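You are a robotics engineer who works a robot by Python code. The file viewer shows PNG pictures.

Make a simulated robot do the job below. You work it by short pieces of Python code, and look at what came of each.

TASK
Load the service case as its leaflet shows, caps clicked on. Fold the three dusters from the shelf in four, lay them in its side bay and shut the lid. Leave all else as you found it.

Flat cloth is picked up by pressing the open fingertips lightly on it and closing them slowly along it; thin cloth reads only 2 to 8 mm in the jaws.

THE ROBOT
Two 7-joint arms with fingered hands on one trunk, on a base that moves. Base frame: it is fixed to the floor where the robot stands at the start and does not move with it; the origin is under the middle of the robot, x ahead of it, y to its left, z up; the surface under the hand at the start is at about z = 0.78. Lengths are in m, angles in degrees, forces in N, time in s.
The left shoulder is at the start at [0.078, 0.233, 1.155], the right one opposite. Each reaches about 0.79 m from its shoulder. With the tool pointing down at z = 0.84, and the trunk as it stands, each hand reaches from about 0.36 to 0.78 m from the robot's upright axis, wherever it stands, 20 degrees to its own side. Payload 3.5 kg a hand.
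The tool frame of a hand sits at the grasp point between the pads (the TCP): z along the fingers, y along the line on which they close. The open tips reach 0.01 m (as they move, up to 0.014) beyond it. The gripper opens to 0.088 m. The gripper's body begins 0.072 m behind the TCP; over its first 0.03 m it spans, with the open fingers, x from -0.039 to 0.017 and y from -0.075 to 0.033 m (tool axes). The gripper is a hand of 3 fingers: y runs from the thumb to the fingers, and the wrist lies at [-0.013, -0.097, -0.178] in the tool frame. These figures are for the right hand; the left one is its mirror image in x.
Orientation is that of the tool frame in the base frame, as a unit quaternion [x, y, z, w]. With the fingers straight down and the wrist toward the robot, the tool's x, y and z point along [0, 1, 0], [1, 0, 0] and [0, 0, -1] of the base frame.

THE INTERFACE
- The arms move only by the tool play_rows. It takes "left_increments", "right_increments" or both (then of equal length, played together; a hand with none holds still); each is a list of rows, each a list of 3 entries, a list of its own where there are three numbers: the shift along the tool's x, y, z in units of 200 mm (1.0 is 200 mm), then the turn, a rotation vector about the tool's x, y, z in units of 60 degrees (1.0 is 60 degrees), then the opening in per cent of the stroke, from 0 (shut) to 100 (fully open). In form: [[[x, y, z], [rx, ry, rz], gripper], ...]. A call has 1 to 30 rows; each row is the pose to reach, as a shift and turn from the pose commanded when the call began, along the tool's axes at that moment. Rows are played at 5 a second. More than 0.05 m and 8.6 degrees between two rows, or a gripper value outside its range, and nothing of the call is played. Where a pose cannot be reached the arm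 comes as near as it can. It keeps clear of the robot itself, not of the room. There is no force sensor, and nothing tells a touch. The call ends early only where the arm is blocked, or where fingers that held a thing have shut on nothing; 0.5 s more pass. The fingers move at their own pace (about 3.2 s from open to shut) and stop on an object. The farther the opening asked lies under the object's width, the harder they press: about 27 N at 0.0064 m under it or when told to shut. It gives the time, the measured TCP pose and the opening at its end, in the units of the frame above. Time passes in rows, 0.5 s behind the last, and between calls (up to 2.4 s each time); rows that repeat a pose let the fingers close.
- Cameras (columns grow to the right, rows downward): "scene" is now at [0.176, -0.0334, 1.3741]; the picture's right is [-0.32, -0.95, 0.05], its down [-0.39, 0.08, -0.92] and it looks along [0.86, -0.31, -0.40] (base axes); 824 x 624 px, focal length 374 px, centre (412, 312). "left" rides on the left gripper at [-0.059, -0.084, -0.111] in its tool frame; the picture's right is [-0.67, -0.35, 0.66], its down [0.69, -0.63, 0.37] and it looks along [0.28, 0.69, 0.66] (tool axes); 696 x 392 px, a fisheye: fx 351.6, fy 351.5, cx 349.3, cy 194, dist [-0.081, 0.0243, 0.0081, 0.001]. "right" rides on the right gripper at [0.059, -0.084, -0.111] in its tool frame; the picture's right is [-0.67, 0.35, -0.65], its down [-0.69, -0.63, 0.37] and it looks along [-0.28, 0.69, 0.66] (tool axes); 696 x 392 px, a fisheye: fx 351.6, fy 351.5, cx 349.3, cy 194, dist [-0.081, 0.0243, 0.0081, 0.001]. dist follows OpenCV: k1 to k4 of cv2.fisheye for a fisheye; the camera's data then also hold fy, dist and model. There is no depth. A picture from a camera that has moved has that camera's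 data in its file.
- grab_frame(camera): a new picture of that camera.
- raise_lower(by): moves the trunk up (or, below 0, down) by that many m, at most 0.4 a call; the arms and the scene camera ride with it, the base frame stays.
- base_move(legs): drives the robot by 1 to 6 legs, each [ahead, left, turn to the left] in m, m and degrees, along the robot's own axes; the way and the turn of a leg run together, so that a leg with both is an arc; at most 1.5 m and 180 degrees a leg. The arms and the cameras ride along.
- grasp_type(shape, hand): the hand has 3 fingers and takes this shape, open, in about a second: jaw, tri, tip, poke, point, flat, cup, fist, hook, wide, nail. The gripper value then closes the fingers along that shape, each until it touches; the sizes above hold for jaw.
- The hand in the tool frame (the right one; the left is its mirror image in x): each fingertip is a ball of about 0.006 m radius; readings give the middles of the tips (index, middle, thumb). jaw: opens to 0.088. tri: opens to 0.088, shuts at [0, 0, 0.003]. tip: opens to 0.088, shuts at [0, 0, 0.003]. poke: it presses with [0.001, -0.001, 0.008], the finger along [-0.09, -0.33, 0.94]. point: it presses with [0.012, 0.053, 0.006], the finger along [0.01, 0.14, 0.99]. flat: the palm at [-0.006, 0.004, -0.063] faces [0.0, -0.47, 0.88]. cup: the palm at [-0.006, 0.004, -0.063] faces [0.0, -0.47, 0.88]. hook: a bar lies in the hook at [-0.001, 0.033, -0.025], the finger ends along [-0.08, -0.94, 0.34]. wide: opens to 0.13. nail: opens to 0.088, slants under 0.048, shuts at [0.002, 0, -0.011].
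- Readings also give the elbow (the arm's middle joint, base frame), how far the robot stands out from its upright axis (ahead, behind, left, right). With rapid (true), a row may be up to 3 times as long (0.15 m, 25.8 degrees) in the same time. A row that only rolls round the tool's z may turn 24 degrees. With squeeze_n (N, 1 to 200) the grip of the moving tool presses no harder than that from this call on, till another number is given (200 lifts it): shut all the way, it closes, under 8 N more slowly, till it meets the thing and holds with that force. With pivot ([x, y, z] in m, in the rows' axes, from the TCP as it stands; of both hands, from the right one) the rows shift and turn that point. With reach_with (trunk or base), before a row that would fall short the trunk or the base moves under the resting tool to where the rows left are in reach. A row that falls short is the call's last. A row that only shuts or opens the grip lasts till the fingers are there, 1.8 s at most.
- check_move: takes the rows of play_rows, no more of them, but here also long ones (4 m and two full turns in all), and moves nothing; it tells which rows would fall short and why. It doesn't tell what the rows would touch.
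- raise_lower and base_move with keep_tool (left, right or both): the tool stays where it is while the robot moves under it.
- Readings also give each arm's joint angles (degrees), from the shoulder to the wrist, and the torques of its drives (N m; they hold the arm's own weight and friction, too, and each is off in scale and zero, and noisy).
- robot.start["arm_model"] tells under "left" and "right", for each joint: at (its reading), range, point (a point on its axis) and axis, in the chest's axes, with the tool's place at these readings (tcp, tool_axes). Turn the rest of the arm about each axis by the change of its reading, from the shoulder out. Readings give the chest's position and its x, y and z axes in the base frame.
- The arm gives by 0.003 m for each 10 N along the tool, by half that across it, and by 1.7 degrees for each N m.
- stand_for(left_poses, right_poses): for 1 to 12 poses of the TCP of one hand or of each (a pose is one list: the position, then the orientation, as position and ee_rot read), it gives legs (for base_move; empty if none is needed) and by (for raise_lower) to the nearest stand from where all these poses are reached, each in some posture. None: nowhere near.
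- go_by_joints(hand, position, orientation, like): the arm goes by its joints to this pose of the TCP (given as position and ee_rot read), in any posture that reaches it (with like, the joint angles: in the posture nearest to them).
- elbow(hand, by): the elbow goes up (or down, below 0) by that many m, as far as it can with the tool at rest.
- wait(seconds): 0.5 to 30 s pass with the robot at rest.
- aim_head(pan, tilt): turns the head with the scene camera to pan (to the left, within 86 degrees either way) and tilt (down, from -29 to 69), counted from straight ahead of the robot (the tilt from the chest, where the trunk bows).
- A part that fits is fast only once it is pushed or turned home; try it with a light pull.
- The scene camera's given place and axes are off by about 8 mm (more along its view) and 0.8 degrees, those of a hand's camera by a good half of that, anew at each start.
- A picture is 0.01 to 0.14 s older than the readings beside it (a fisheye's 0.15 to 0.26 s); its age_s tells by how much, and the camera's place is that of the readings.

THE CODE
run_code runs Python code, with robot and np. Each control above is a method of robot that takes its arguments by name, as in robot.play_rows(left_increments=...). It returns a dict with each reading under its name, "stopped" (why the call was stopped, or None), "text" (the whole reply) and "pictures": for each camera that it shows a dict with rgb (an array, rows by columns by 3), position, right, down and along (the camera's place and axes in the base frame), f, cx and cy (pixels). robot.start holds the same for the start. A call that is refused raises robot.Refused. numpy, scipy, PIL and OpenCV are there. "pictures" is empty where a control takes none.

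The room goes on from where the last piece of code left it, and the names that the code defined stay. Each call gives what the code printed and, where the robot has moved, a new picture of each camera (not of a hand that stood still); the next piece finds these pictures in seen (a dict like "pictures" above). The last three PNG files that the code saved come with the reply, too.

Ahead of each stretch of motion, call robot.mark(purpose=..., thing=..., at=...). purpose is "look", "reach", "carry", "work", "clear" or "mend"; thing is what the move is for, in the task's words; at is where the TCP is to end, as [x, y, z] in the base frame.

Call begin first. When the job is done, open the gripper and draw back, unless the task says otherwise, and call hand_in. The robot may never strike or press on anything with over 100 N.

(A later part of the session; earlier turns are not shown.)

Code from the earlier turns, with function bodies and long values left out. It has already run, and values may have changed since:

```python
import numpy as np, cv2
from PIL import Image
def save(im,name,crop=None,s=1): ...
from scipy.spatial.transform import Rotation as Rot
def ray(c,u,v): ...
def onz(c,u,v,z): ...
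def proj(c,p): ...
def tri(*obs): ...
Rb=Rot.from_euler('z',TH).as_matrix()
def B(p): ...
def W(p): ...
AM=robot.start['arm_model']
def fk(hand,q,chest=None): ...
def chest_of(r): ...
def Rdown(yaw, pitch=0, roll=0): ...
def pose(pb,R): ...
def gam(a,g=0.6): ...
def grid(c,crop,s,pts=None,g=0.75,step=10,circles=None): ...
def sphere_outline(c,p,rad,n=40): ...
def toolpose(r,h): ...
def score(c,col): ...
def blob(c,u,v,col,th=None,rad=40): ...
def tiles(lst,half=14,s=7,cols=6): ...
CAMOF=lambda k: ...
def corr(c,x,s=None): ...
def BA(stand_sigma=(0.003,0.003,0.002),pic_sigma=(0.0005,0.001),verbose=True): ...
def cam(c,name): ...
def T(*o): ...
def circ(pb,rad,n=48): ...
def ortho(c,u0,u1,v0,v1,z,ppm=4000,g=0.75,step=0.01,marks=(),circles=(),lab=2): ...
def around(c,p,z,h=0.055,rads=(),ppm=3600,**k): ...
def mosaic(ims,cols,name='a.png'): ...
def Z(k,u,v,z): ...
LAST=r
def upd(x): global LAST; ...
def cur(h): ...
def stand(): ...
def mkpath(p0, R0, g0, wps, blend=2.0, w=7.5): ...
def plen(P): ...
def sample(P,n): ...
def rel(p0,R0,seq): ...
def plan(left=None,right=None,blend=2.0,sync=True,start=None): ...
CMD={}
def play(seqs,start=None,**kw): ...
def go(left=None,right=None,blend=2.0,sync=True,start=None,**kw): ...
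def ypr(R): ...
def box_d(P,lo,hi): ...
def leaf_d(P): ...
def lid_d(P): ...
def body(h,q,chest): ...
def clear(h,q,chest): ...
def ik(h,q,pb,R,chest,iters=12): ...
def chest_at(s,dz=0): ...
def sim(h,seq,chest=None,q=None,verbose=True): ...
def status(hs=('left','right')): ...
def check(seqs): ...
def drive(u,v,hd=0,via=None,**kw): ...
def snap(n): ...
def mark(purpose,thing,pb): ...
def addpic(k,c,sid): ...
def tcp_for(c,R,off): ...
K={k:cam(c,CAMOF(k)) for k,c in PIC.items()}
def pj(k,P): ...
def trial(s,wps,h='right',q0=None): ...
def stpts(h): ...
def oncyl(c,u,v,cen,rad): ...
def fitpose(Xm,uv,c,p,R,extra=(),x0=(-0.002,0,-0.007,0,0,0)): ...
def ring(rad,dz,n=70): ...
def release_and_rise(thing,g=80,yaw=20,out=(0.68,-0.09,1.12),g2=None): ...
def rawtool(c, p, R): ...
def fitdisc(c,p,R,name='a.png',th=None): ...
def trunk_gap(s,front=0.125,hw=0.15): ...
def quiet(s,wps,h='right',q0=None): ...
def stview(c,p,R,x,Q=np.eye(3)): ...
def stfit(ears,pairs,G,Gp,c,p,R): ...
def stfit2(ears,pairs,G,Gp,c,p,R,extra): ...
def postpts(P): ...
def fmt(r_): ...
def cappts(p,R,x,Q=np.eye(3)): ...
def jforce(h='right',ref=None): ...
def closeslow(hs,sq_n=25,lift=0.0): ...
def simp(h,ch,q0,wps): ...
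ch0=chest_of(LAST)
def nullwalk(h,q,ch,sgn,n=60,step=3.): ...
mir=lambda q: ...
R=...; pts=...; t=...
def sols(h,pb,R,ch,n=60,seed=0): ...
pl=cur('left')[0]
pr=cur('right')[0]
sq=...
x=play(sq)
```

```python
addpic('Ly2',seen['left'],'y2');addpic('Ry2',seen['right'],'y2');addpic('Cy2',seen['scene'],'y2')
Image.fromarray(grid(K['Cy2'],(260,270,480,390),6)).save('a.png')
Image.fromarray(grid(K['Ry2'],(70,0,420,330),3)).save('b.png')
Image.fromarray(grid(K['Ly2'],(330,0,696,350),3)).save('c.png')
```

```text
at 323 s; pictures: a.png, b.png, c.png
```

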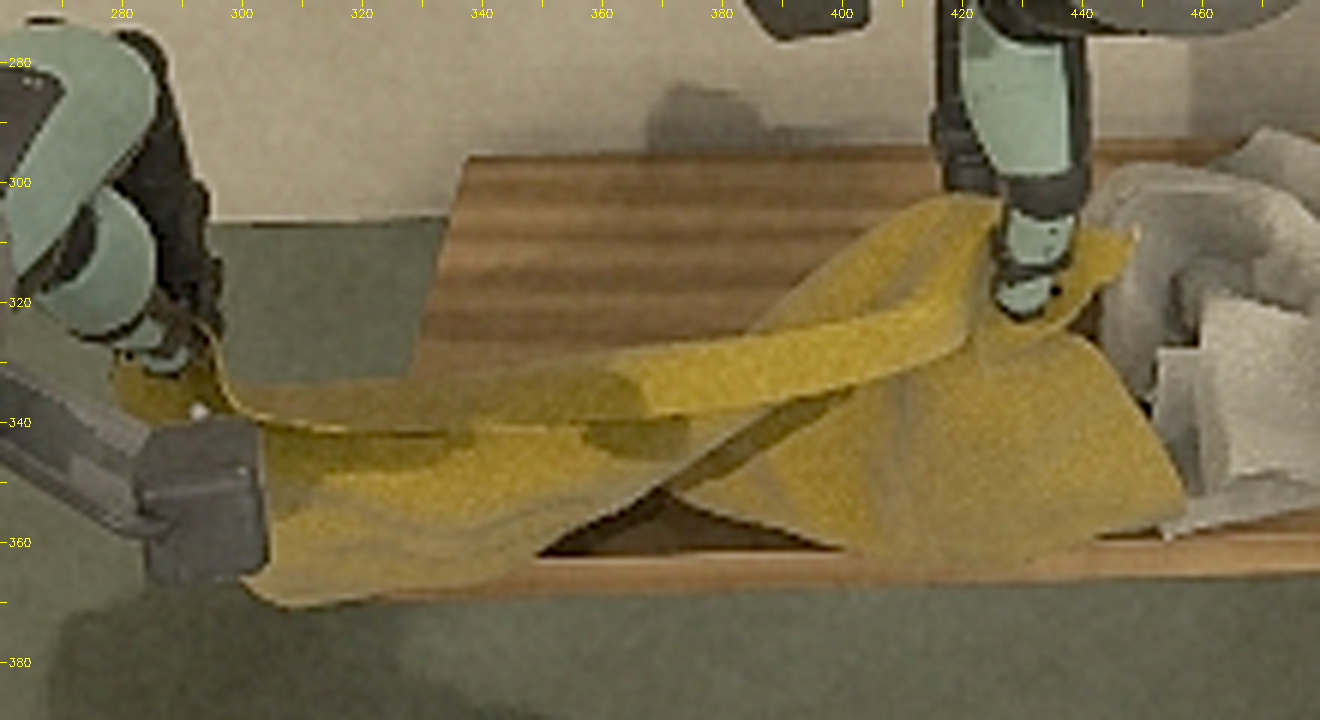

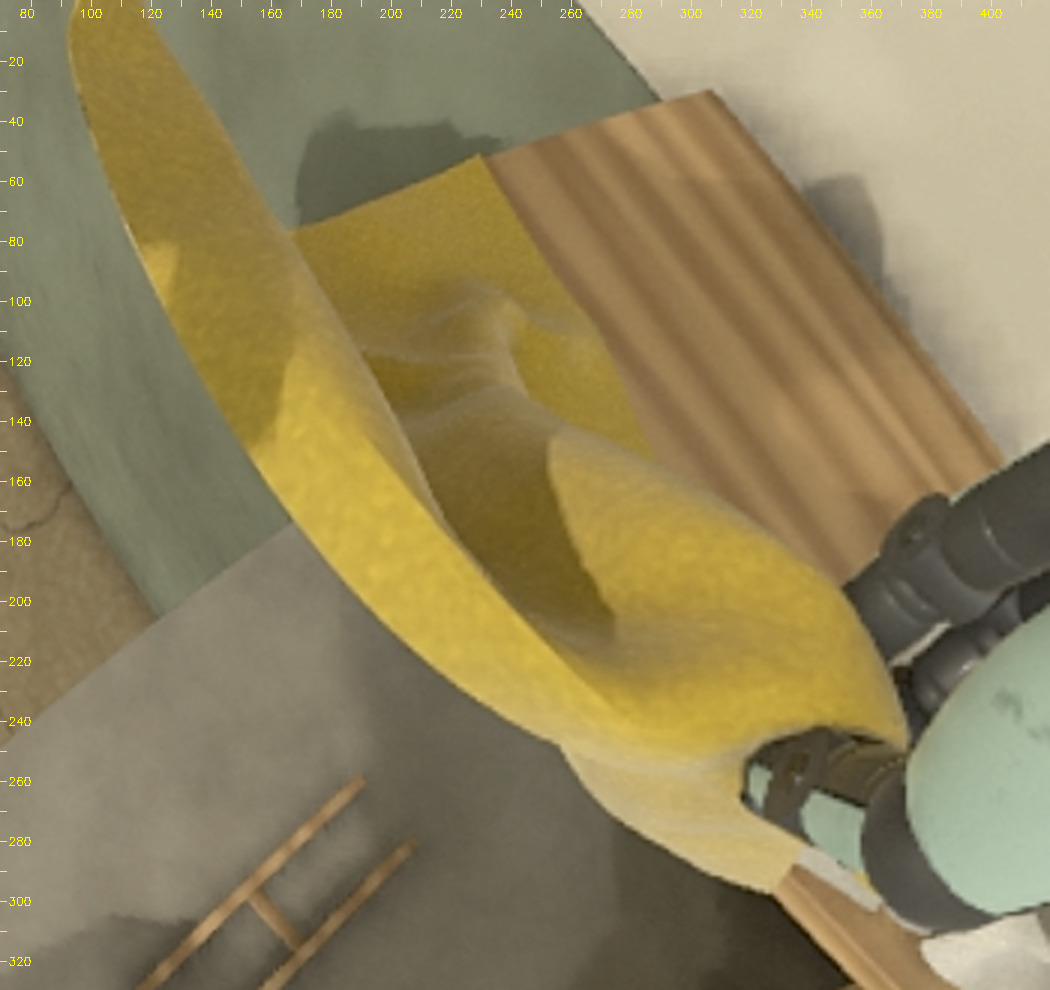

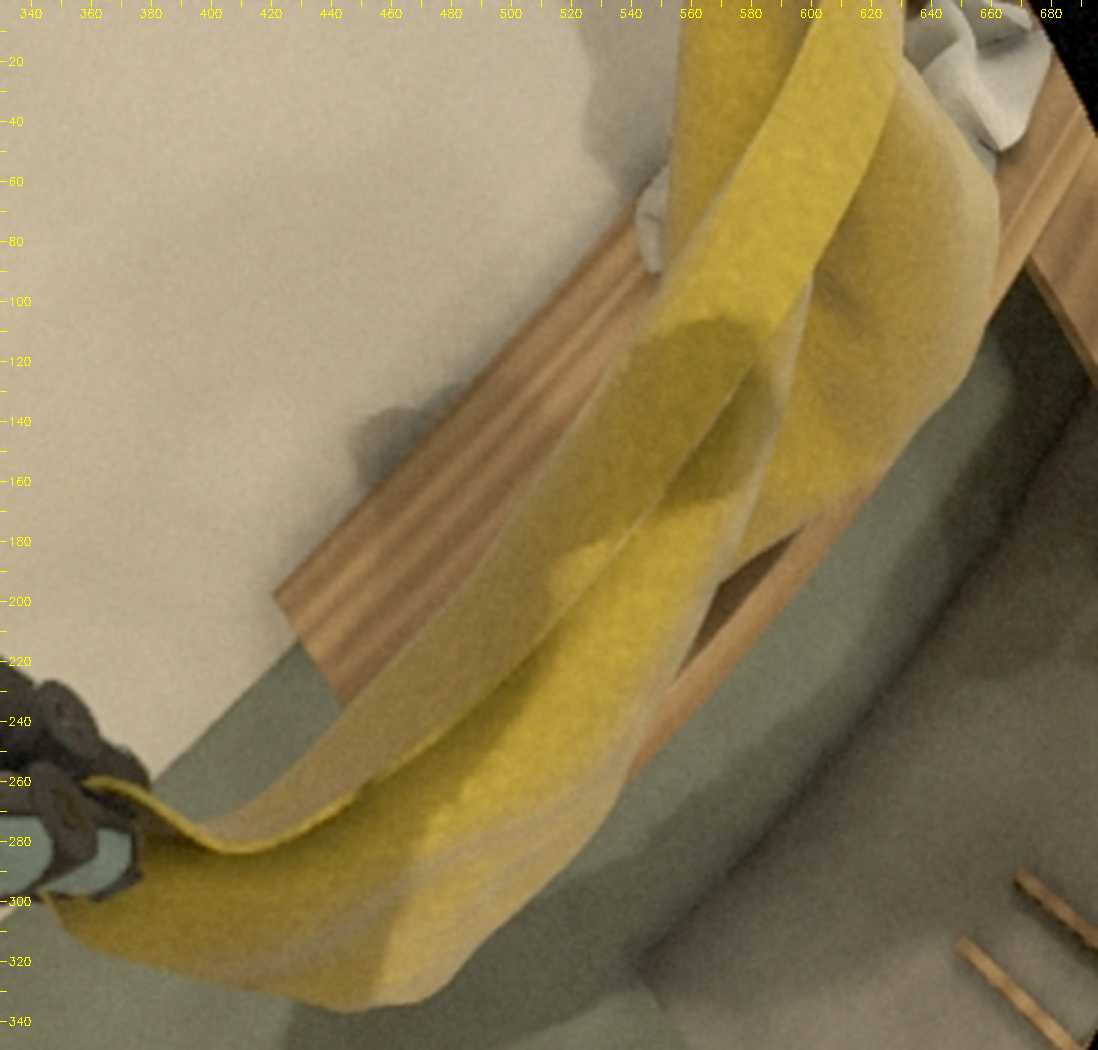

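```python
for bu in (-0.08,-0.12,-0.15):
 for dz in (-0.25,-0.32,-0.40):
  print('base',bu,dz)
  ch=chest_at((bu,0.62,0),dz)
  for h,v,R1,R2 in (('left',0.74,Rdown(-5,30),Rdown(-5,45)),('right',0.53,Rdown(5,0),Rdown(5,0)),('right',0.53,Rdown(0,8),Rdown(0,10))):
    q,s=simp(h,ch,LAST[h+'_joint angles'],[((0.38,v,0.99),R1,0,0.03),((0.50,v,0.92),None,0,0.03),((0.62,v,0.88),None,0,0.03),((0.53,v,0.90),None,0,0.03),((0.41,v,0.80),R2,0,0.03)]);print(' ',h,s)
```

```text
base -0.08 -0.25
  left err 0.0001 ext 0.504 dq 9 margin J4 11 leaf 0.307 lid 0.589 shelf 0.345 table 0.067 case 0.466 q [ 27  39 -59 111 -20 -71 107] elb [0.08 1.02 0.89]
  right err 0.0001 ext 0.572 dq 15 margin J5 3 leaf 0.109 lid 0.404 shelf 0.295 table 0.077 case 0.262 q [  74   44  -88  103 -161   75 -115] elb [0.22 0.26 1.07]
  right err 0.0386 ext 0.551 dq 11 margin J5 0 leaf 0.113 lid 0.415 shelf 0.309 table 0.072 case 0.270 q [  94   38 -117  108 -164   71  -78] elb [0.24 0.31 1.15]
base -0.08 -0.32
  left err 0.0002 ext 0.494 dq 9 margin J4 13 leaf 0.307 lid 0.588 shelf 0.344 table 0.067 case 0.465 q [ 30  42 -54 121  -7 -79 100] elb [0.1  1.03 0.84]
  right err 0.0002 ext 0.570 dq 14 margin J7 7 leaf 0.109 lid 0.404 shelf 0.294 table 0.077 case 0.262 q [  81   49  -85  108 -153   80 -120] elb [0.22 0.25 1.05]
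  right err 0.0173 ext 0.547 dq 11 margin J5 0 leaf 0.113 lid 0.415 shelf 0.308 table 0.073 case 0.270 q [  89   47  -98  114 -164   81  -99] elb [0.22 0.26 1.08]
base -0.08 -0.4
  left err 0.0000 ext 0.491 dq 8 margin J4 15 leaf 0.307 lid 0.588 shelf 0.344 table 0.067 case 0.465 q [ 36  43 -47 129  10 -89  94] elb [0.12 1.03 0.78]
  right err 0.0056 ext 0.577 dq 15 margin J7 0 leaf 0.109 lid 0.403 shelf 0.294 table 0.077 case 0.262 q [  90   53  -82  110 -143   84 -125] elb [0.21 0.24 1.02]
  right err 0.0002 ext 0.552 dq 11 margin J5 4 leaf 0.113 lid 0.414 shelf 0.308 table 0.075 case 0.270 q [  91   52  -85  116 -160   89 -113] elb [0.21 0.25 1.02]
base -0.12 -0.25
  left err 0.0002 ext 0.544 dq 11 margin J4 18 leaf 0.307 lid 0.588 shelf 0.345 table 0.067 case 0.465 q [ 28  36 -55 103 -21 -64 103] elb [0.05 1.   0.88]
  right err 0.0664 ext 0.590 dq 31 margin J7 0 leaf 0.106 lid 0.417 shelf 0.308 table 0.077 case 0.267 q [  80   41  -94   93 -152   65 -114] elb [0.19 0.28 1.09]
  right err 0.0252 ext 0.590 dq 28 margin J5 0 leaf 0.113 lid 0.415 shelf 0.308 table 0.073 case 0.270 q [  86   40 -105   99 -164   69  -91] elb [0.2  0.29 1.12]
base -0.12 -0.32
  left err 0.0002 ext 0.532 dq 10 margin J4 21 leaf 0.307 lid 0.588 shelf 0.345 table 0.067 case 0.465 q [ 33  39 -51 113  -6 -72  96] elb [0.07 1.02 0.84]
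  right err 0.0722 ext 0.587 dq 25 margin J7 0 leaf 0.107 lid 0.416 shelf 0.309 table 0.077 case 0.267 q [  87   46  -92   98 -145   69 -119] elb [0.19 0.27 1.07]
  right err 0.0066 ext 0.585 dq 20 margin J5 0 leaf 0.113 lid 0.415 shelf 0.309 table 0.074 case 0.270 q [  83   46  -90  104 -164   79 -108] elb [0.19 0.26 1.05]
base -0.12 -0.4
  left err 0.0001 ext 0.528 dq 10 margin J4 22 leaf 0.307 lid 0.589 shelf 0.345 table 0.067 case 0.466 q [ 39  41 -45 121  10 -81  91] elb [0.1  1.02 0.78]
  right err 0.1024 ext 0.590 dq 29 margin J7 0 leaf 0.105 lid 0.416 shelf 0.313 table 0.077 case 0.266 q [  98   50  -93  100 -133   71 -124] elb [0.18 0.27 1.05]
  right err 0.0072 ext 0.590 dq 28 margin J7 0 leaf 0.113 lid 0.415 shelf 0.309 table 0.075 case 0.270 q [  90   50  -84  107 -156   84 -117] elb [0.18 0.26 1.01]
base -0.15 -0.25
  left err 0.0002 ext 0.572 dq 15 margin J4 22 leaf 0.307 lid 0.588 shelf 0.345 table 0.067 case 0.465 q [ 31  33 -52  96 -21 -58 101] elb [0.04 0.99 0.88]
  right err 0.0833 ext 0.590 dq 31 margin J7 0 leaf 0.108 lid 0.437 shelf 0.329 table 0.077 case 0.278 q [  83   38  -98   85 -145   58 -115] elb [0.17 0.3  1.1 ]
  right err 0.0391 ext 0.590 dq 35 margin J5 0 leaf 0.111 lid 0.434 shelf 0.330 table 0.074 case 0.278 q [  82   38  -99   91 -164   66  -99] elb [0.17 0.29 1.09]
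base -0.15 -0.32
  left err 0.0002 ext 0.561 dq 13 margin J4 23 leaf 0.307 lid 0.588 shelf 0.345 table 0.067 case 0.465 q [ 35  37 -49 106  -7 -66  93] elb [0.05 1.   0.84]
  right err 0.0932 ext 0.589 dq 28 margin J7 0 leaf 0.106 lid 0.433 shelf 0.328 table 0.077 case 0.275 q [  90   43  -96   90 -138   63 -121] elb [0.16 0.29 1.08]
  right err 0.0309 ext 0.590 dq 34 margin J7 2 leaf 0.111 lid 0.430 shelf 0.325 table 0.075 case 0.276 q [  85   44  -91   97 -160   73 -110] elb [0.16 0.28 1.05]
base -0.15 -0.4
  left err 0.0002 ext 0.557 dq 12 margin J4 22 leaf 0.307 lid 0.589 shelf 0.345 table 0.067 case 0.466 q [ 41  39 -44 114   9 -76  88] elb [0.08 1.01 0.79]
  right err 0.0782 ext 0.590 dq 31 margin J7 0 leaf 0.107 lid 0.434 shelf 0.335 table 0.077 case 0.276 q [ 102   46  -99   91 -126   64 -126] elb [0.15 0.29 1.06]
  right err 0.6941 ext 0.590 dq 74 margin J2 0 leaf 0.110 lid 0.431 shelf 0.330 table 0.025 case 0.276 q [ 159  -23  -86    2 -112  164 -172] elb [-0.06  0.66  1.11]
at 323 s; pictures: none, as the robot has not moved
```

```python
mark('carry','yellow duster',(0.44,0.66,1.32))
x=drive(-0.08,0.62,0);print(x.get('stopped'));status()
```

```text
None
t 325.9 stand [-0.0784  0.6228 -0.4   ] travel [-0.423, 0.031] out [0.56, 0.26, 0.48, 0.4]
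left [0.4376 0.7553 1.3212] ypr [-4.9 29.8 -0.2] gap 0.0 elbow [0.1939 1.0248 1.292 ] q [60.1, 47.7, -34.5, 122.4, 61.2, -107.6, 92.5]
   tips [[-0.0056, 0.0014, 0.0028], [0.009, -0.0009, 0.0037], [0.0019, -0.0037, 0.0031]] {'leaf': 0.561, 'lid': 0.821, 'shelf': 0.489, 'table': 0.567, 'case': 0.759}
right [0.4372 0.5636 1.322 ] ypr [8.  0.2 0.3] gap 0.0037 elbow [0.2125 0.2804 1.474 ] q [102.3, 48.5, -75.4, 95.4, -130.1, 90.1, -142.5]
   tips [[0.0059, 0.0092, 0.0031], [-0.0085, 0.0049, 0.0007], [0.0009, -0.001, 0.0005]] {'leaf': 0.44, 'lid': 0.692, 'shelf': 0.46, 'table': 0.599, 'case': 0.645}
at 326 s; pictures: scene, right, left
```

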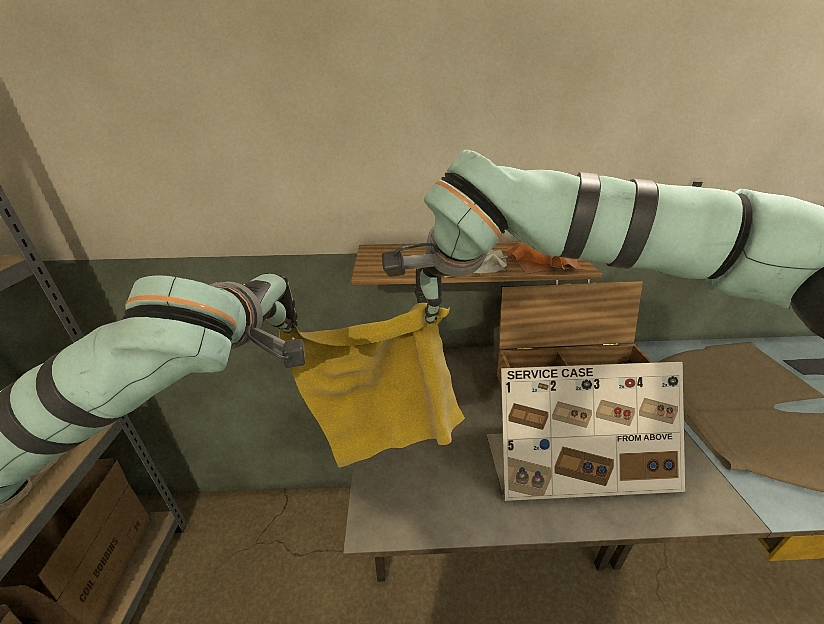

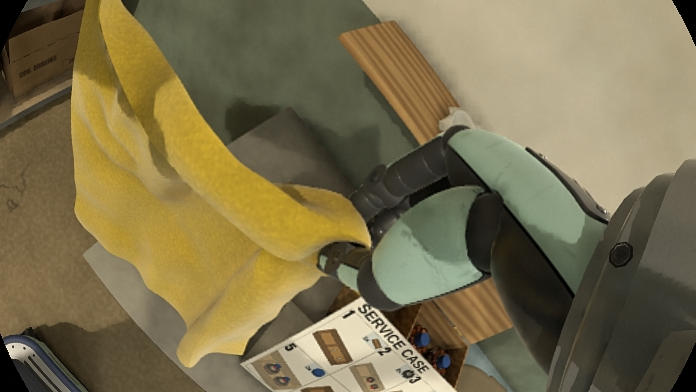

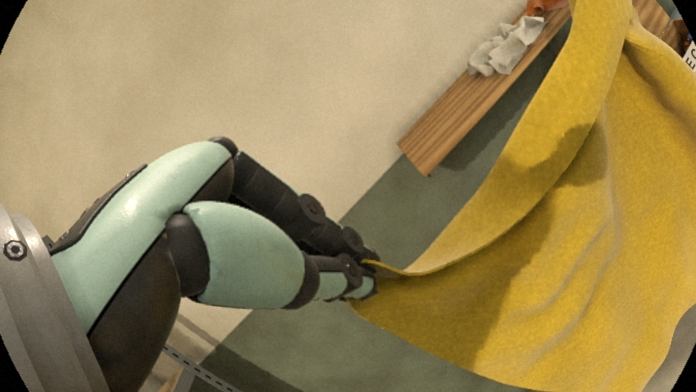

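```python
def shots(tag,names=('scene','left','right')):
    for n in names:
        addpic({'scene':'C','left':'L','right':'R'}[n]+tag,robot.grab_frame(camera=n)['pictures'][n],tag)
shots('y3')
Image.fromarray(grid(K['Cy3'],(260,280,490,490),5)).save('a.png')
Image.fromarray(grid(K['Ry3'],(50,0,400,392),2.6)).save('b.png')
Image.fromarray(grid(K['Ly3'],(330,0,696,392),2.6)).save('c.png')
```

```text
at 329 s; pictures: a.png, b.png, c.png
```

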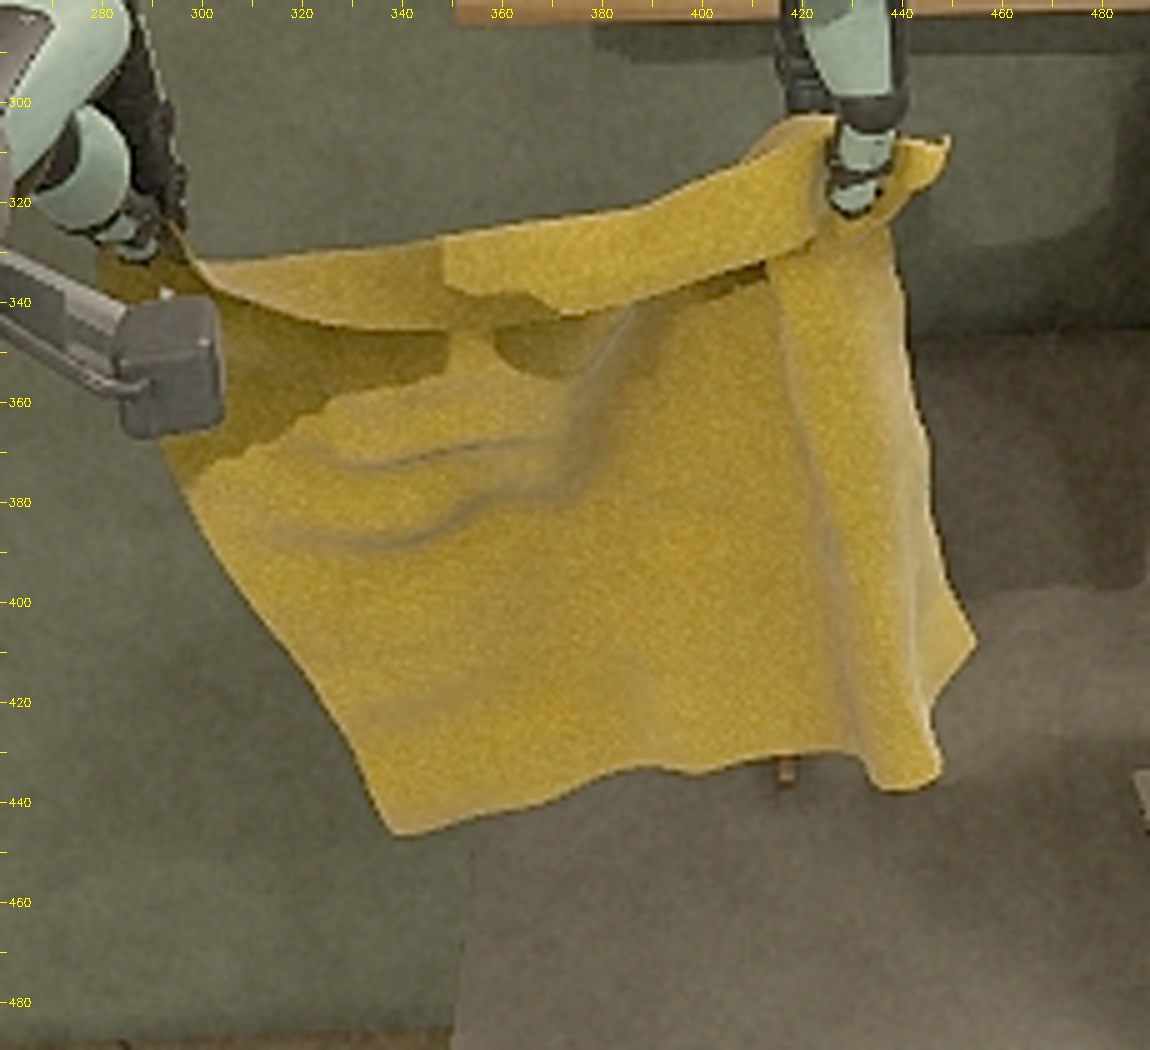

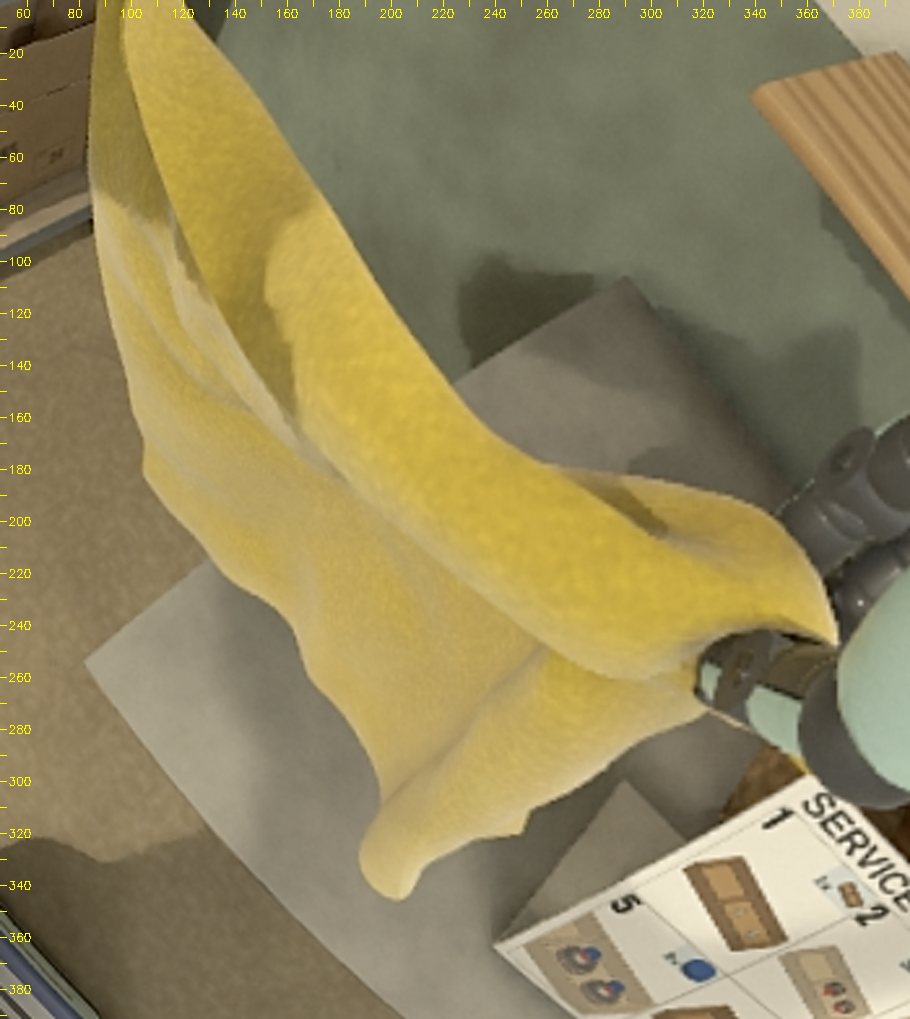

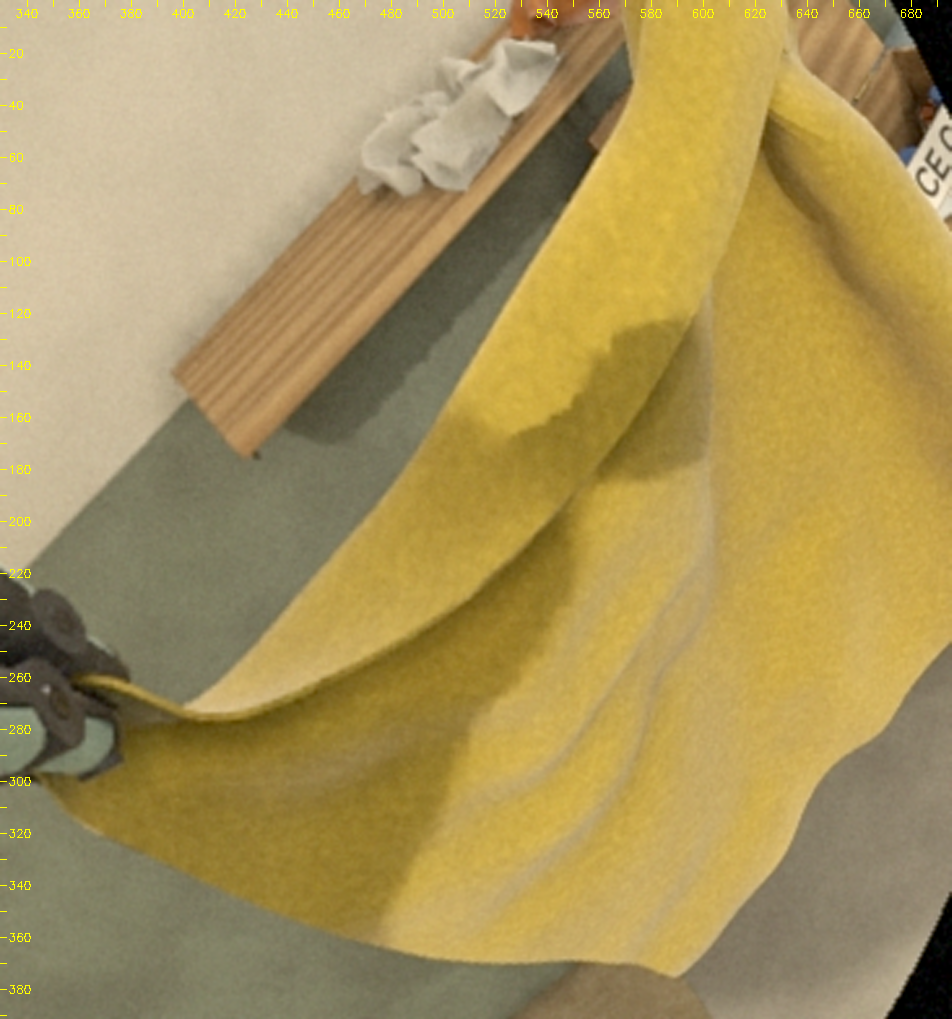

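```python
bl=T(('Cy3',338,446),('Ly3',590,375),('Ry3',105,180));br=T(('Cy3',454,408),('Ry3',250,320));print(bl,br)
print(np.linalg.norm(bl[0]-cur('left')[0]),np.linalg.norm(br[0]-cur('right')[0]),np.linalg.norm(bl[0]-br[0]))
print(T(('Cy3',441,437),('Ry3',200,343)))
shots('y4')
Image.fromarray(grid(K['Cy4'],(260,280,490,490),4)).save('a.png')
```

```text
(array([0.4619, 0.7238, 1.0562]), array([0.0053, 0.0033, 0.0071])) (array([0.4662, 0.5179, 1.1236]), array([0.0005, 0.0005]))
0.26792437609185976 0.20564447158094212 0.21662676499379935
(array([0.413 , 0.5431, 1.1175]), array([0.0043, 0.0043]))
at 331 s; pictures: a.png
```

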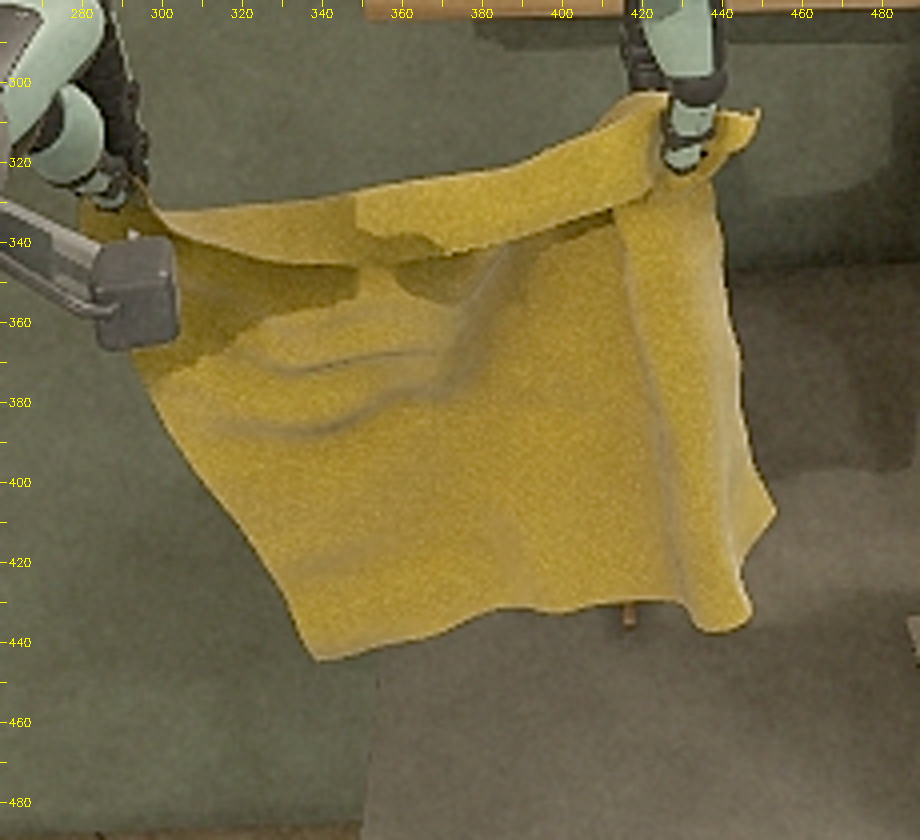

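```python
def Raxes(y,z):
    z=np.array(z,float);z/=np.linalg.norm(z);y=np.array(y,float);y-=z*(y@z);y/=np.linalg.norm(y)
    return Rb@np.stack([np.cross(y,z),y,z],1)
def jpath(h,q0,q1,ch,n=21,other=None):
    mn={};P=[]
    for t in np.linspace(0,1,n):
        q=np.array(q0)*(1-t)+np.array(q1)*t;P.append(B(fk(h,q,ch)[0]))
        for k,v in clear(h,q,ch).items(): mn[k]=min(mn.get(k,9),round(float(v),3))
    return np.array(P),mn
ch=chest_of(LAST)
Rpre=Raxes((1,0,0),(0,0.94,-0.34))
ql=LAST['left_joint angles']
for q in sols('right',(0.44,0.52,1.09),Rpre,ch,40): print(np.round(q),np.round(B(fk('right',q,ch)[2][3]),2))
q1,s=simp('right',ch,LAST['right_joint angles'],[((0.43,0.50,1.35),None,60,0.03)]);print(s)
qt,e=ik('right',[40,30,-30,90,30,-50,90],(0.44,0.52,1.09),Rpre,ch,50);print(np.round(qt),e)
P,mn=jpath('right',q1,qt,ch);print(np.round(P[::2],2),mn)
```

```text
[  48.   55.  -69.   89. -164.   -9.  -46.] [0.14 0.18 1.25]
[  48.   55.  -69.   89. -164.   -9.  -46.] [0.14 0.18 1.25]
[  50.   55.  -73.   89. -149.  -10.  -59.] [0.14 0.18 1.25]
[  69.   56. -102.   89.  -93.  -26.  -92.] [0.18 0.2  1.32]
[  75.   54. -112.   89.  -84.  -34.  -92.] [0.19 0.21 1.34]
[  94.  -14.  147.   88.   19. -119.  -17.] [0.21 0.52 1.32]
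[  94.  -15.  146.   88.   20. -119.  -16.] [0.21 0.53 1.32]
[  93.  -17.  143.   89.   23. -120.  -13.] [0.21 0.53 1.31]
[  36.  -23.   51.   89.   70. -107.   30.] [0.1  0.5  1.12]
[  31.  -19.   42.   89.   73. -102.   33.] [0.09 0.48 1.11]
[ 23.  -5.  20.  88.  80. -86.  37.] [0.07 0.41 1.08]
[ 34.  47. -47.  89. 116. -18.  25.] [0.11 0.19 1.19]
[ 44.  53. -63.  89. 164.  -9. -18.] [0.13 0.18 1.23]
[  28.  -15.   35.   88. -164.   98.  155.] [0.08 0.46 1.1 ]
[  20.   17.   -6.   88. -122.   59. -172.] [0.06 0.3  1.09]
[  20.   17.   -6.   88. -122.   59. -172.] [0.06 0.3  1.09]
[  20.   17.   -6.   88. -122.   59. -172.] [0.06 0.3  1.09]
[  20.   17.   -6.   88. -122.   59. -172.] [0.06 0.3  1.09]
[  29.   42.  -37.   89.  -87.   26. -160.] [0.09 0.21 1.16]
[ 42.  52. -60.  89. -37.  10. 172.] [0.12 0.18 1.22]
[ 47.  54. -69.  89.   8.   9. 132.] [0.14 0.18 1.24]
[ 55.  56. -81.  89.  50.  13.  94.] [0.15 0.18 1.27]
[  94.   40. -146.   88.   90.   61.   67.] [0.23 0.29 1.4 ]
err 0.0001 ext 0.436 dq 4 margin J7 22 leaf 0.440 lid 0.686 shelf 0.462 table 0.602 case 0.644 q [ 102   59  -74   99 -126   90 -150] elb [0.18 0.23 1.48]
[ 32.  45. -42.  89. 111. -22.  30.] 2.479144414106979e-05
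[[0.43 0.5  1.35]
 [0.39 0.56 1.32]
 [0.36 0.61 1.33]
 [0.36 0.64 1.36]
 [0.39 0.64 1.39]
 [0.44 0.61 1.39]
 [0.49 0.58 1.34]
 [0.52 0.54 1.27]
 [0.51 0.52 1.19]
 [0.48 0.52 1.13]
 [0.44 0.52 1.09]] {'leaf': 0.212, 'lid': 0.545, 'shelf': 0.36, 'table': 0.296, 'case': 0.387}
at 331 s; pictures: none, as the robot has not moved
```

```python
pr=cur('right')[0]
mark('clear','yellow duster',(0.42,0.43,1.31))
sq=plan(right=[(pr+[0,0.02,-0.02],None,45,0.01,5),(pr+[0,-0.02,0.0],None,70,0.02,3),((0.42,0.43,1.31),Rdown(0,0),70,0.035)])
sim('right',sq['right'])
x=play(sq);print(x.get('stopped'));status()
```

```text
right n 14 err 0.0002 {'leaf': 0.407, 'lid': 0.661, 'shelf': 0.448, 'table': 0.58, 'case': 0.601} q [  96.   69.  -75.  107. -129.   88. -143.] elbow [0.1521 0.1877 1.4641] ext 0.395
None
t 334.5 stand [-0.0784  0.6228 -0.4   ] travel [-0.423, 0.031] out [0.56, 0.26, 0.48, 0.5]
left [0.4402 0.7545 1.3202] ypr [-4.9 29.7 -0.3] gap 0.0 elbow [0.1939 1.0248 1.292 ] q [60.1, 47.7, -34.5, 122.4, 61.2, -107.6, 92.5]
   tips [[-0.0056, 0.0014, 0.0028], [0.009, -0.0009, 0.0037], [0.0019, -0.0037, 0.0031]] {'leaf': 0.559, 'lid': 0.819, 'shelf': 0.486, 'table': 0.565, 'case': 0.757}
right [0.4227 0.4304 1.3087] ypr [ 0.3 -0.1 -0.1] gap 0.062 elbow [0.1527 0.1866 1.468 ] q [97.4, 69.4, -76.3, 107.9, -128.7, 87.8, -142.8]
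   tips [[0.0056, 0.0364, 0.0042], [-0.0089, 0.0367, 0.0035], [-0.0005, -0.0365, 0.0019]] {'leaf': 0.408, 'lid': 0.662, 'shelf': 0.468, 'table': 0.586, 'case': 0.603}
at 335 s; pictures: scene, right
```

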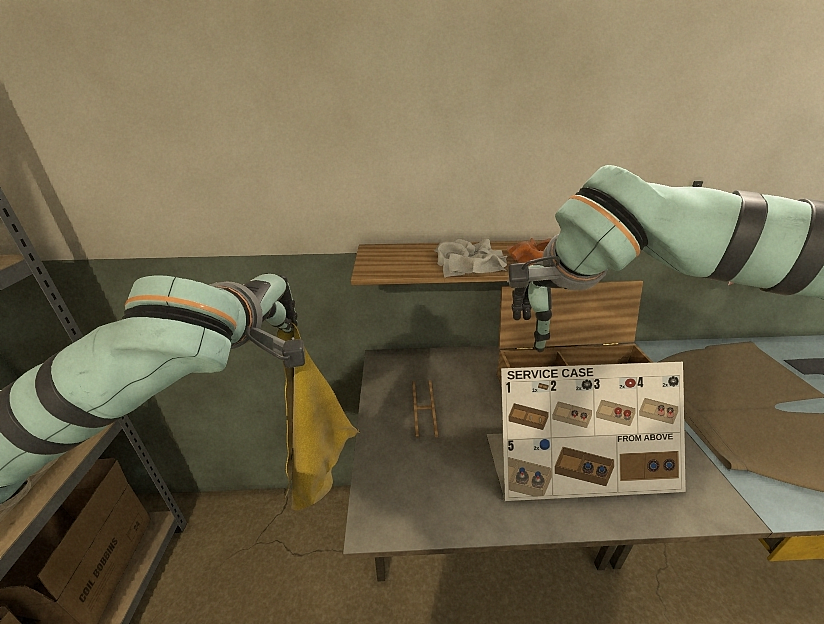

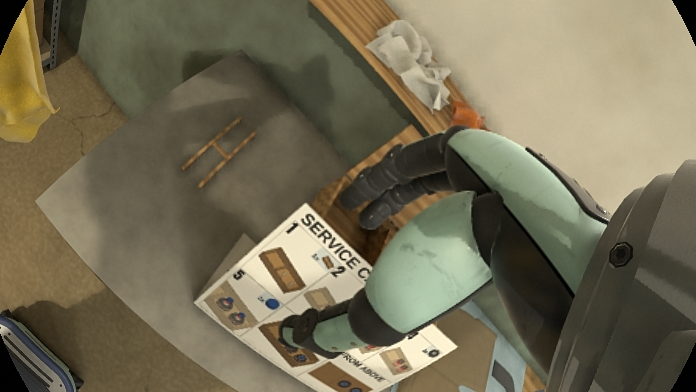

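```python
shots('y5')
Image.fromarray(grid(K['Cy5'],(250,300,410,540),4)).save('a.png')
save(K['Ry5'],'b.png',s=1.5);save(K['Ly5'],'c.png',s=1.5)
```

```text
at 338 s; pictures: a.png, b.png, c.png
```

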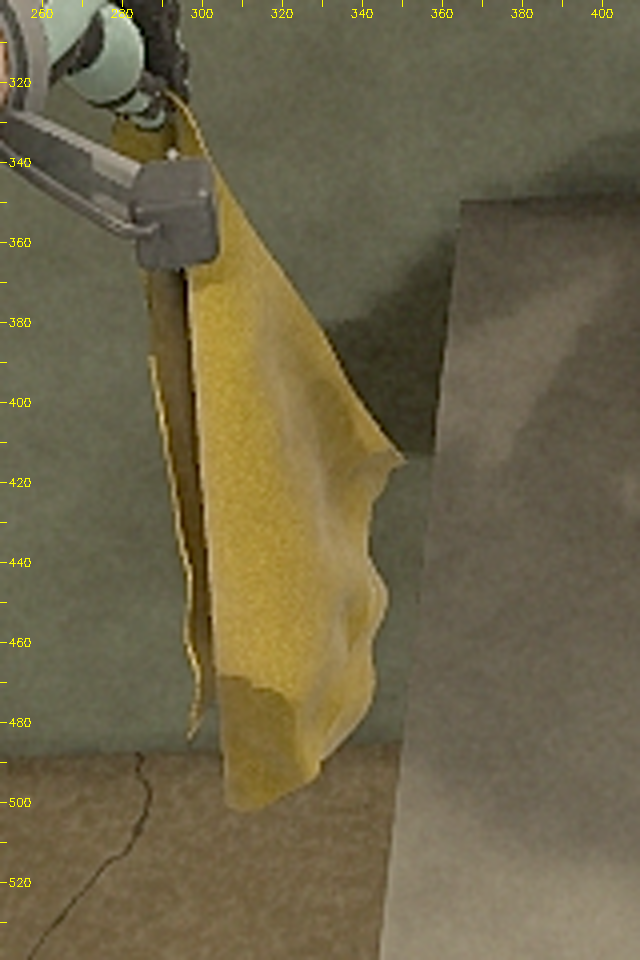

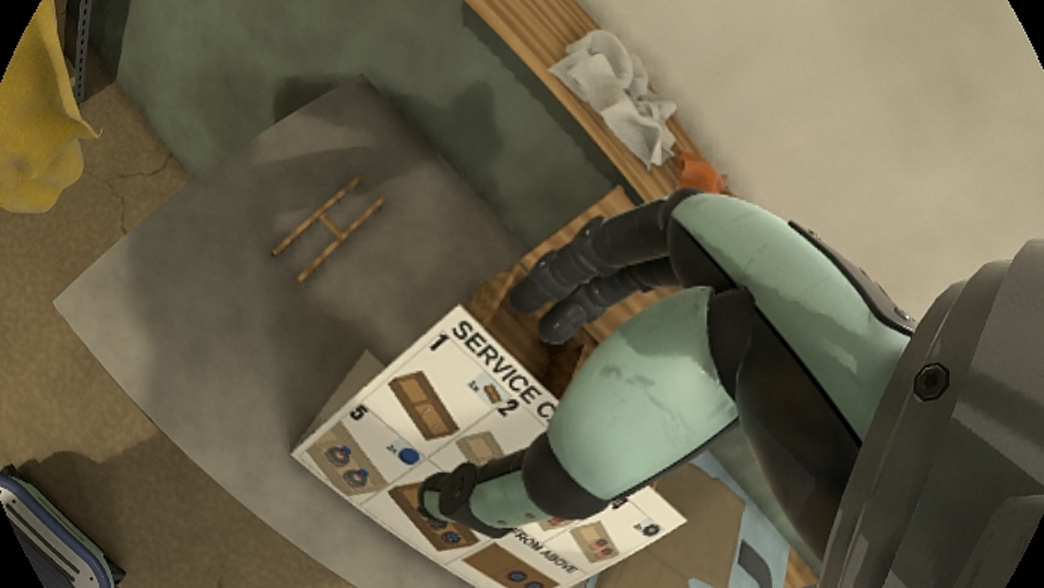

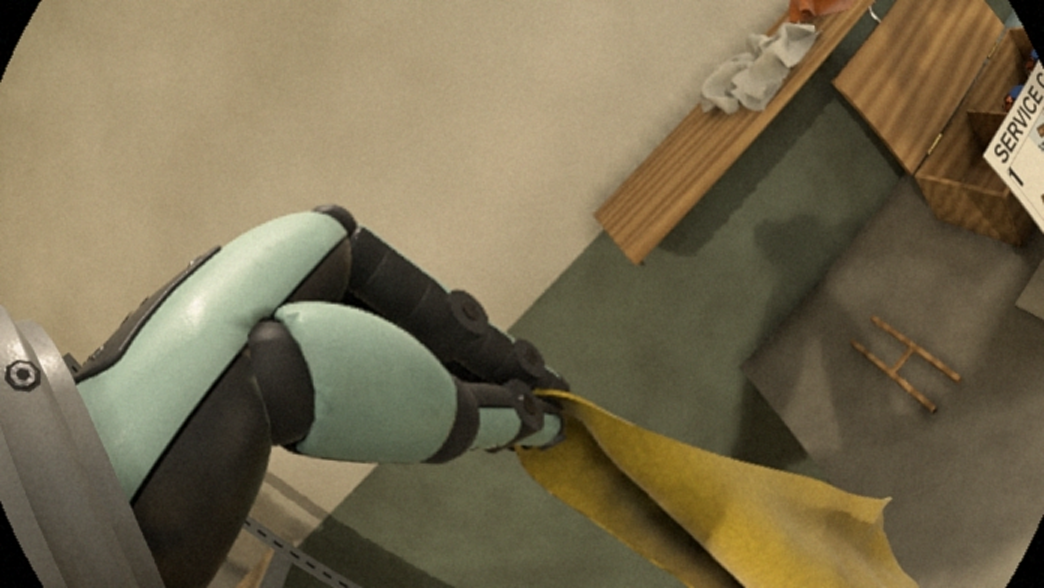

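```python
c=T(('Cy5',350,415),('Ly5',593,332),('Ry5',67,88));print(c, np.linalg.norm(c[0]-cur('left')[0]))
shots('y6')
a=grid(K['Ry6'],(0,0,100,160),5);b=grid(K['Ly6'],(480,280,640,392),5);d=grid(K['Cy6'],(280,370,380,510),6)
mosaic([a,d],2,'a.png');Image.fromarray(b).save('b.png')
```

```text
(array([0.4808, 0.694 , 1.0983]), array([0.005 , 0.0049, 0.0027])) 0.233530680180655
at 341 s; pictures: a.png, b.png
```

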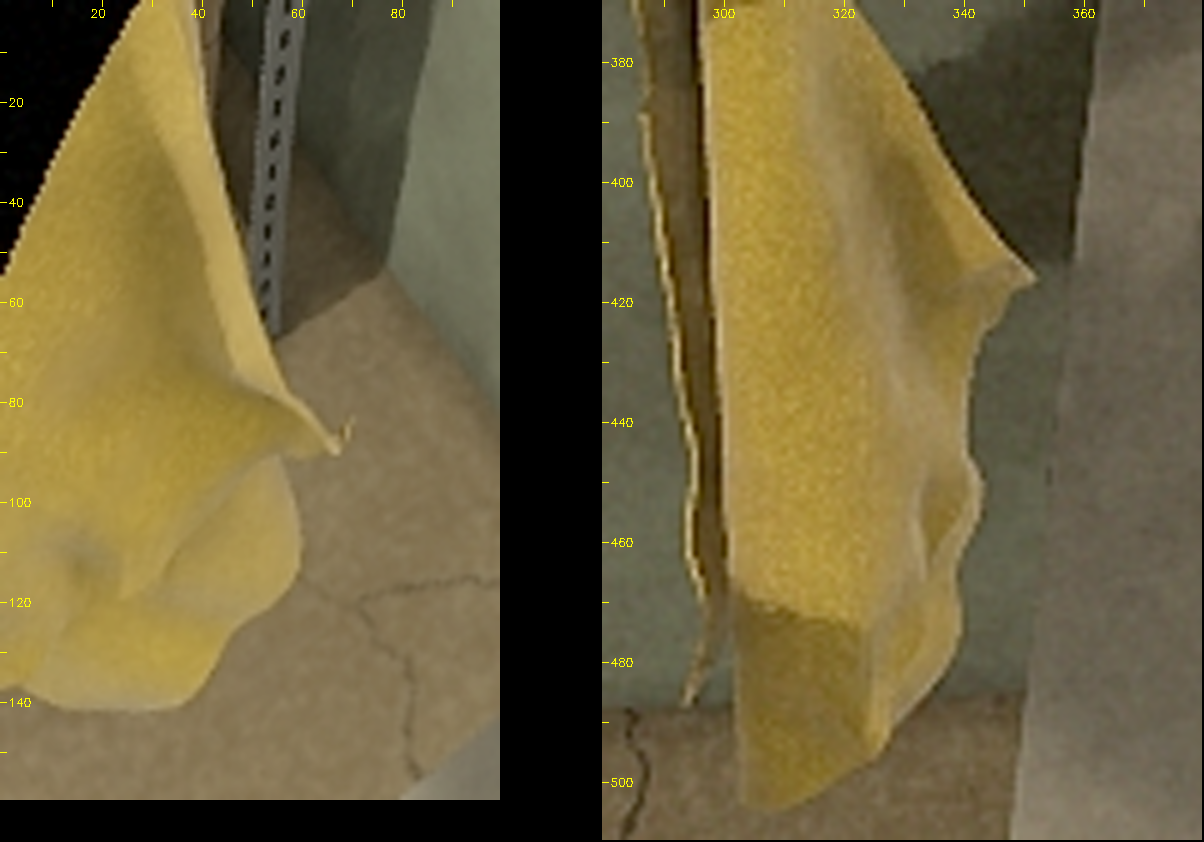

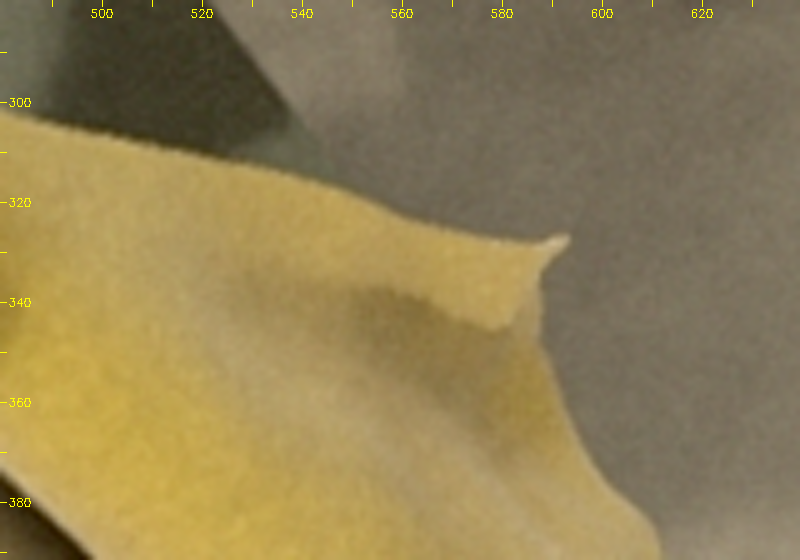

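```python
ch=chest_of(LAST)
Rpre=Raxes((1,0.1,0),(0,0.9,-0.42));ppre=np.array([0.468,0.60,1.145])
for seed in ([22,20,-10,85,95,-55,40],[30,30,-30,80,100,-40,40]):
    qt,e=ik('right',seed,ppre,Rpre,ch,50);print(np.round(qt),e,B(fk('right',qt,ch)[2][3]))
    P,mn=jpath('right',LAST['right_joint angles'],qt,ch);print(np.round(P[::2],2).tolist(),mn)
    q,s=simp('right',ch,qt,[((0.468,0.712,1.10),None,60,0.03)]);print(s)
    q,s=simp('right',ch,q,[((0.45,0.60,1.16),Raxes((1,0,0),(0.2,0.6,-0.75)),0,0.03),((0.44,0.52,1.25),Rdown(5,30),0,0.03)]);print(s)
```

```text
[ 32.  18. -18.  89.  74. -54.  57.] 2.1958391906215802e-05 [0.1225 0.3161 1.1212]
[[0.42, 0.43, 1.31], [0.39, 0.53, 1.3], [0.37, 0.61, 1.32], [0.36, 0.66, 1.37], [0.39, 0.67, 1.42], [0.44, 0.65, 1.44], [0.49, 0.62, 1.41], [0.53, 0.59, 1.35], [0.54, 0.58, 1.27], [0.51, 0.59, 1.19], [0.47, 0.6, 1.15]] {'leaf': 0.248, 'lid': 0.567, 'shelf': 0.35, 'table': 0.358, 'case': 0.438}
err 0.0001 ext 0.499 dq 3 margin J2 26 leaf 0.250 lid 0.572 shelf 0.369 table 0.313 case 0.440 q [ 35   3 -23  76  58 -43  54] elb [0.13 0.4  1.12]
err 0.0001 ext 0.491 dq 9 margin J4 24 leaf 0.288 lid 0.610 shelf 0.372 table 0.319 case 0.470 q [  42   22  -24  120   37 -107   72] elb [0.16 0.31 1.16]
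[ 39.  32. -35.  90.  75. -37.  64.] 3.399022511305304e-05 [0.1441 0.2609 1.1656]
[[0.42, 0.43, 1.31], [0.39, 0.51, 1.29], [0.37, 0.58, 1.31], [0.37, 0.63, 1.34], [0.39, 0.65, 1.37], [0.43, 0.64, 1.39], [0.48, 0.62, 1.37], [0.51, 0.6, 1.32], [0.52, 0.59, 1.25], [0.5, 0.59, 1.19], [0.47, 0.6, 1.15]] {'leaf': 0.248, 'lid': 0.57, 'shelf': 0.356, 'table': 0.358, 'case': 0.438}
err 0.0001 ext 0.498 dq 4 margin J2 37 leaf 0.250 lid 0.572 shelf 0.369 table 0.313 case 0.440 q [ 41  14 -39  76  57 -32  67] elb [0.16 0.36 1.14]
err 0.0001 ext 0.490 dq 11 margin J4 24 leaf 0.288 lid 0.610 shelf 0.372 table 0.319 case 0.470 q [  49   35  -35  120   44 -105   86] elb [0.18 0.26 1.21]
at 341 s; pictures: none, as the robot has not moved
```

```python
pp=np.array([0.46,0.49,1.18])
qt,e=ik('right',[39,38,-38,95,80,-40,64],pp,Rpre,ch,50);print(np.round(qt),e,B(fk('right',qt,ch)[2][3]))
P,mn=jpath('right',LAST['right_joint angles'],qt,ch);print(np.round(P[::2],2).tolist(),mn)
def byjoints(h,pb,R,q):
    x=upd(robot.go_by_joints(hand=h,position=[float(a) for a in W(pb)],orientation=[float(a) for a in Rot.from_matrix(R).as_quat()],like=[float(a) for a in q]))
    CMD[h]=(np.array(pb,float),R);return x
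if P[:,1].max()<0.62:
    mark('reach','yellow duster',(0.468,0.712,1.10))
    x=byjoints('right',pp,Rpre,qt);print(x['text'][:300]);status(['right'])
    if not x.get('stopped') and LAST['right_joint angles'][4]>0:
        x=go(right=[((0.468,0.63,1.135),Rpre,75,0.035)]);status(['right'])
```

```text
[ 36.  49. -31.  94. 100. -38.  50.] 1.3456017038336028e-05 [0.1138 0.1845 1.2051]
[[0.42, 0.43, 1.31], [0.39, 0.51, 1.3], [0.36, 0.57, 1.32], [0.37, 0.6, 1.36], [0.4, 0.6, 1.4], [0.45, 0.58, 1.42], [0.49, 0.54, 1.39], [0.52, 0.51, 1.34], [0.52, 0.49, 1.27], [0.5, 0.49, 1.21], [0.46, 0.49, 1.18]] {'leaf': 0.24, 'lid': 0.552, 'shelf': 0.364, 'table': 0.393, 'case': 0.426}
t: 344.6
left_position: [0.5067, 0.7112, 1.3202]
left_ee_rot: [0.741, 0.62, 0.163, 0.198]
left_finger_gap: 0.0
left_shape: jaw
left_fingertips: [[-0.0056, 0.0014, 0.0028], [0.009, -0.0009, 0.0037], [0.0019, -0.0037, 0.0031]]
left_joint angles: [60.2, 47.6, -34.5, 122.3, 61.3, -107.6, 92.5]
left_join
t 344.6 stand [-0.0784  0.6228 -0.4   ] travel [-0.423, 0.031] out [0.6, 0.26, 0.48, 0.52]
right [0.4598 0.4896 1.1801] ypr [ 0.8  2.1 65.1] gap 0.0623 elbow [0.1121 0.1809 1.207 ] q [35.6, 49.8, -31.4, 95.4, 99.5, -37.2, 51.6]
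   tips [[0.0056, 0.0364, 0.0042], [-0.0089, 0.0367, 0.0035], [-0.0005, -0.0365, 0.0019]] {'leaf': 0.244, 'lid': 0.559, 'shelf': 0.381, 'table': 0.395, 'case': 0.429}
t 346.6 stand [-0.0784  0.6228 -0.4   ] travel [-0.423, 0.031] out [0.61, 0.26, 0.48, 0.42]
right [0.4681 0.6313 1.1342] ypr [ 1.   2.3 64.9] gap 0.0669 elbow [0.1536 0.2761 1.166 ] q [40.9, 29.7, -40.0, 88.3, 67.9, -33.1, 69.8]
   tips [[0.0056, 0.0391, 0.0046], [-0.0092, 0.0392, 0.0042], [0.0002, -0.0393, 0.0032]] {'leaf': 0.263, 'lid': 0.583, 'shelf': 0.371, 'table': 0.35, 'case': 0.451}
at 347 s; pictures: scene, right
```

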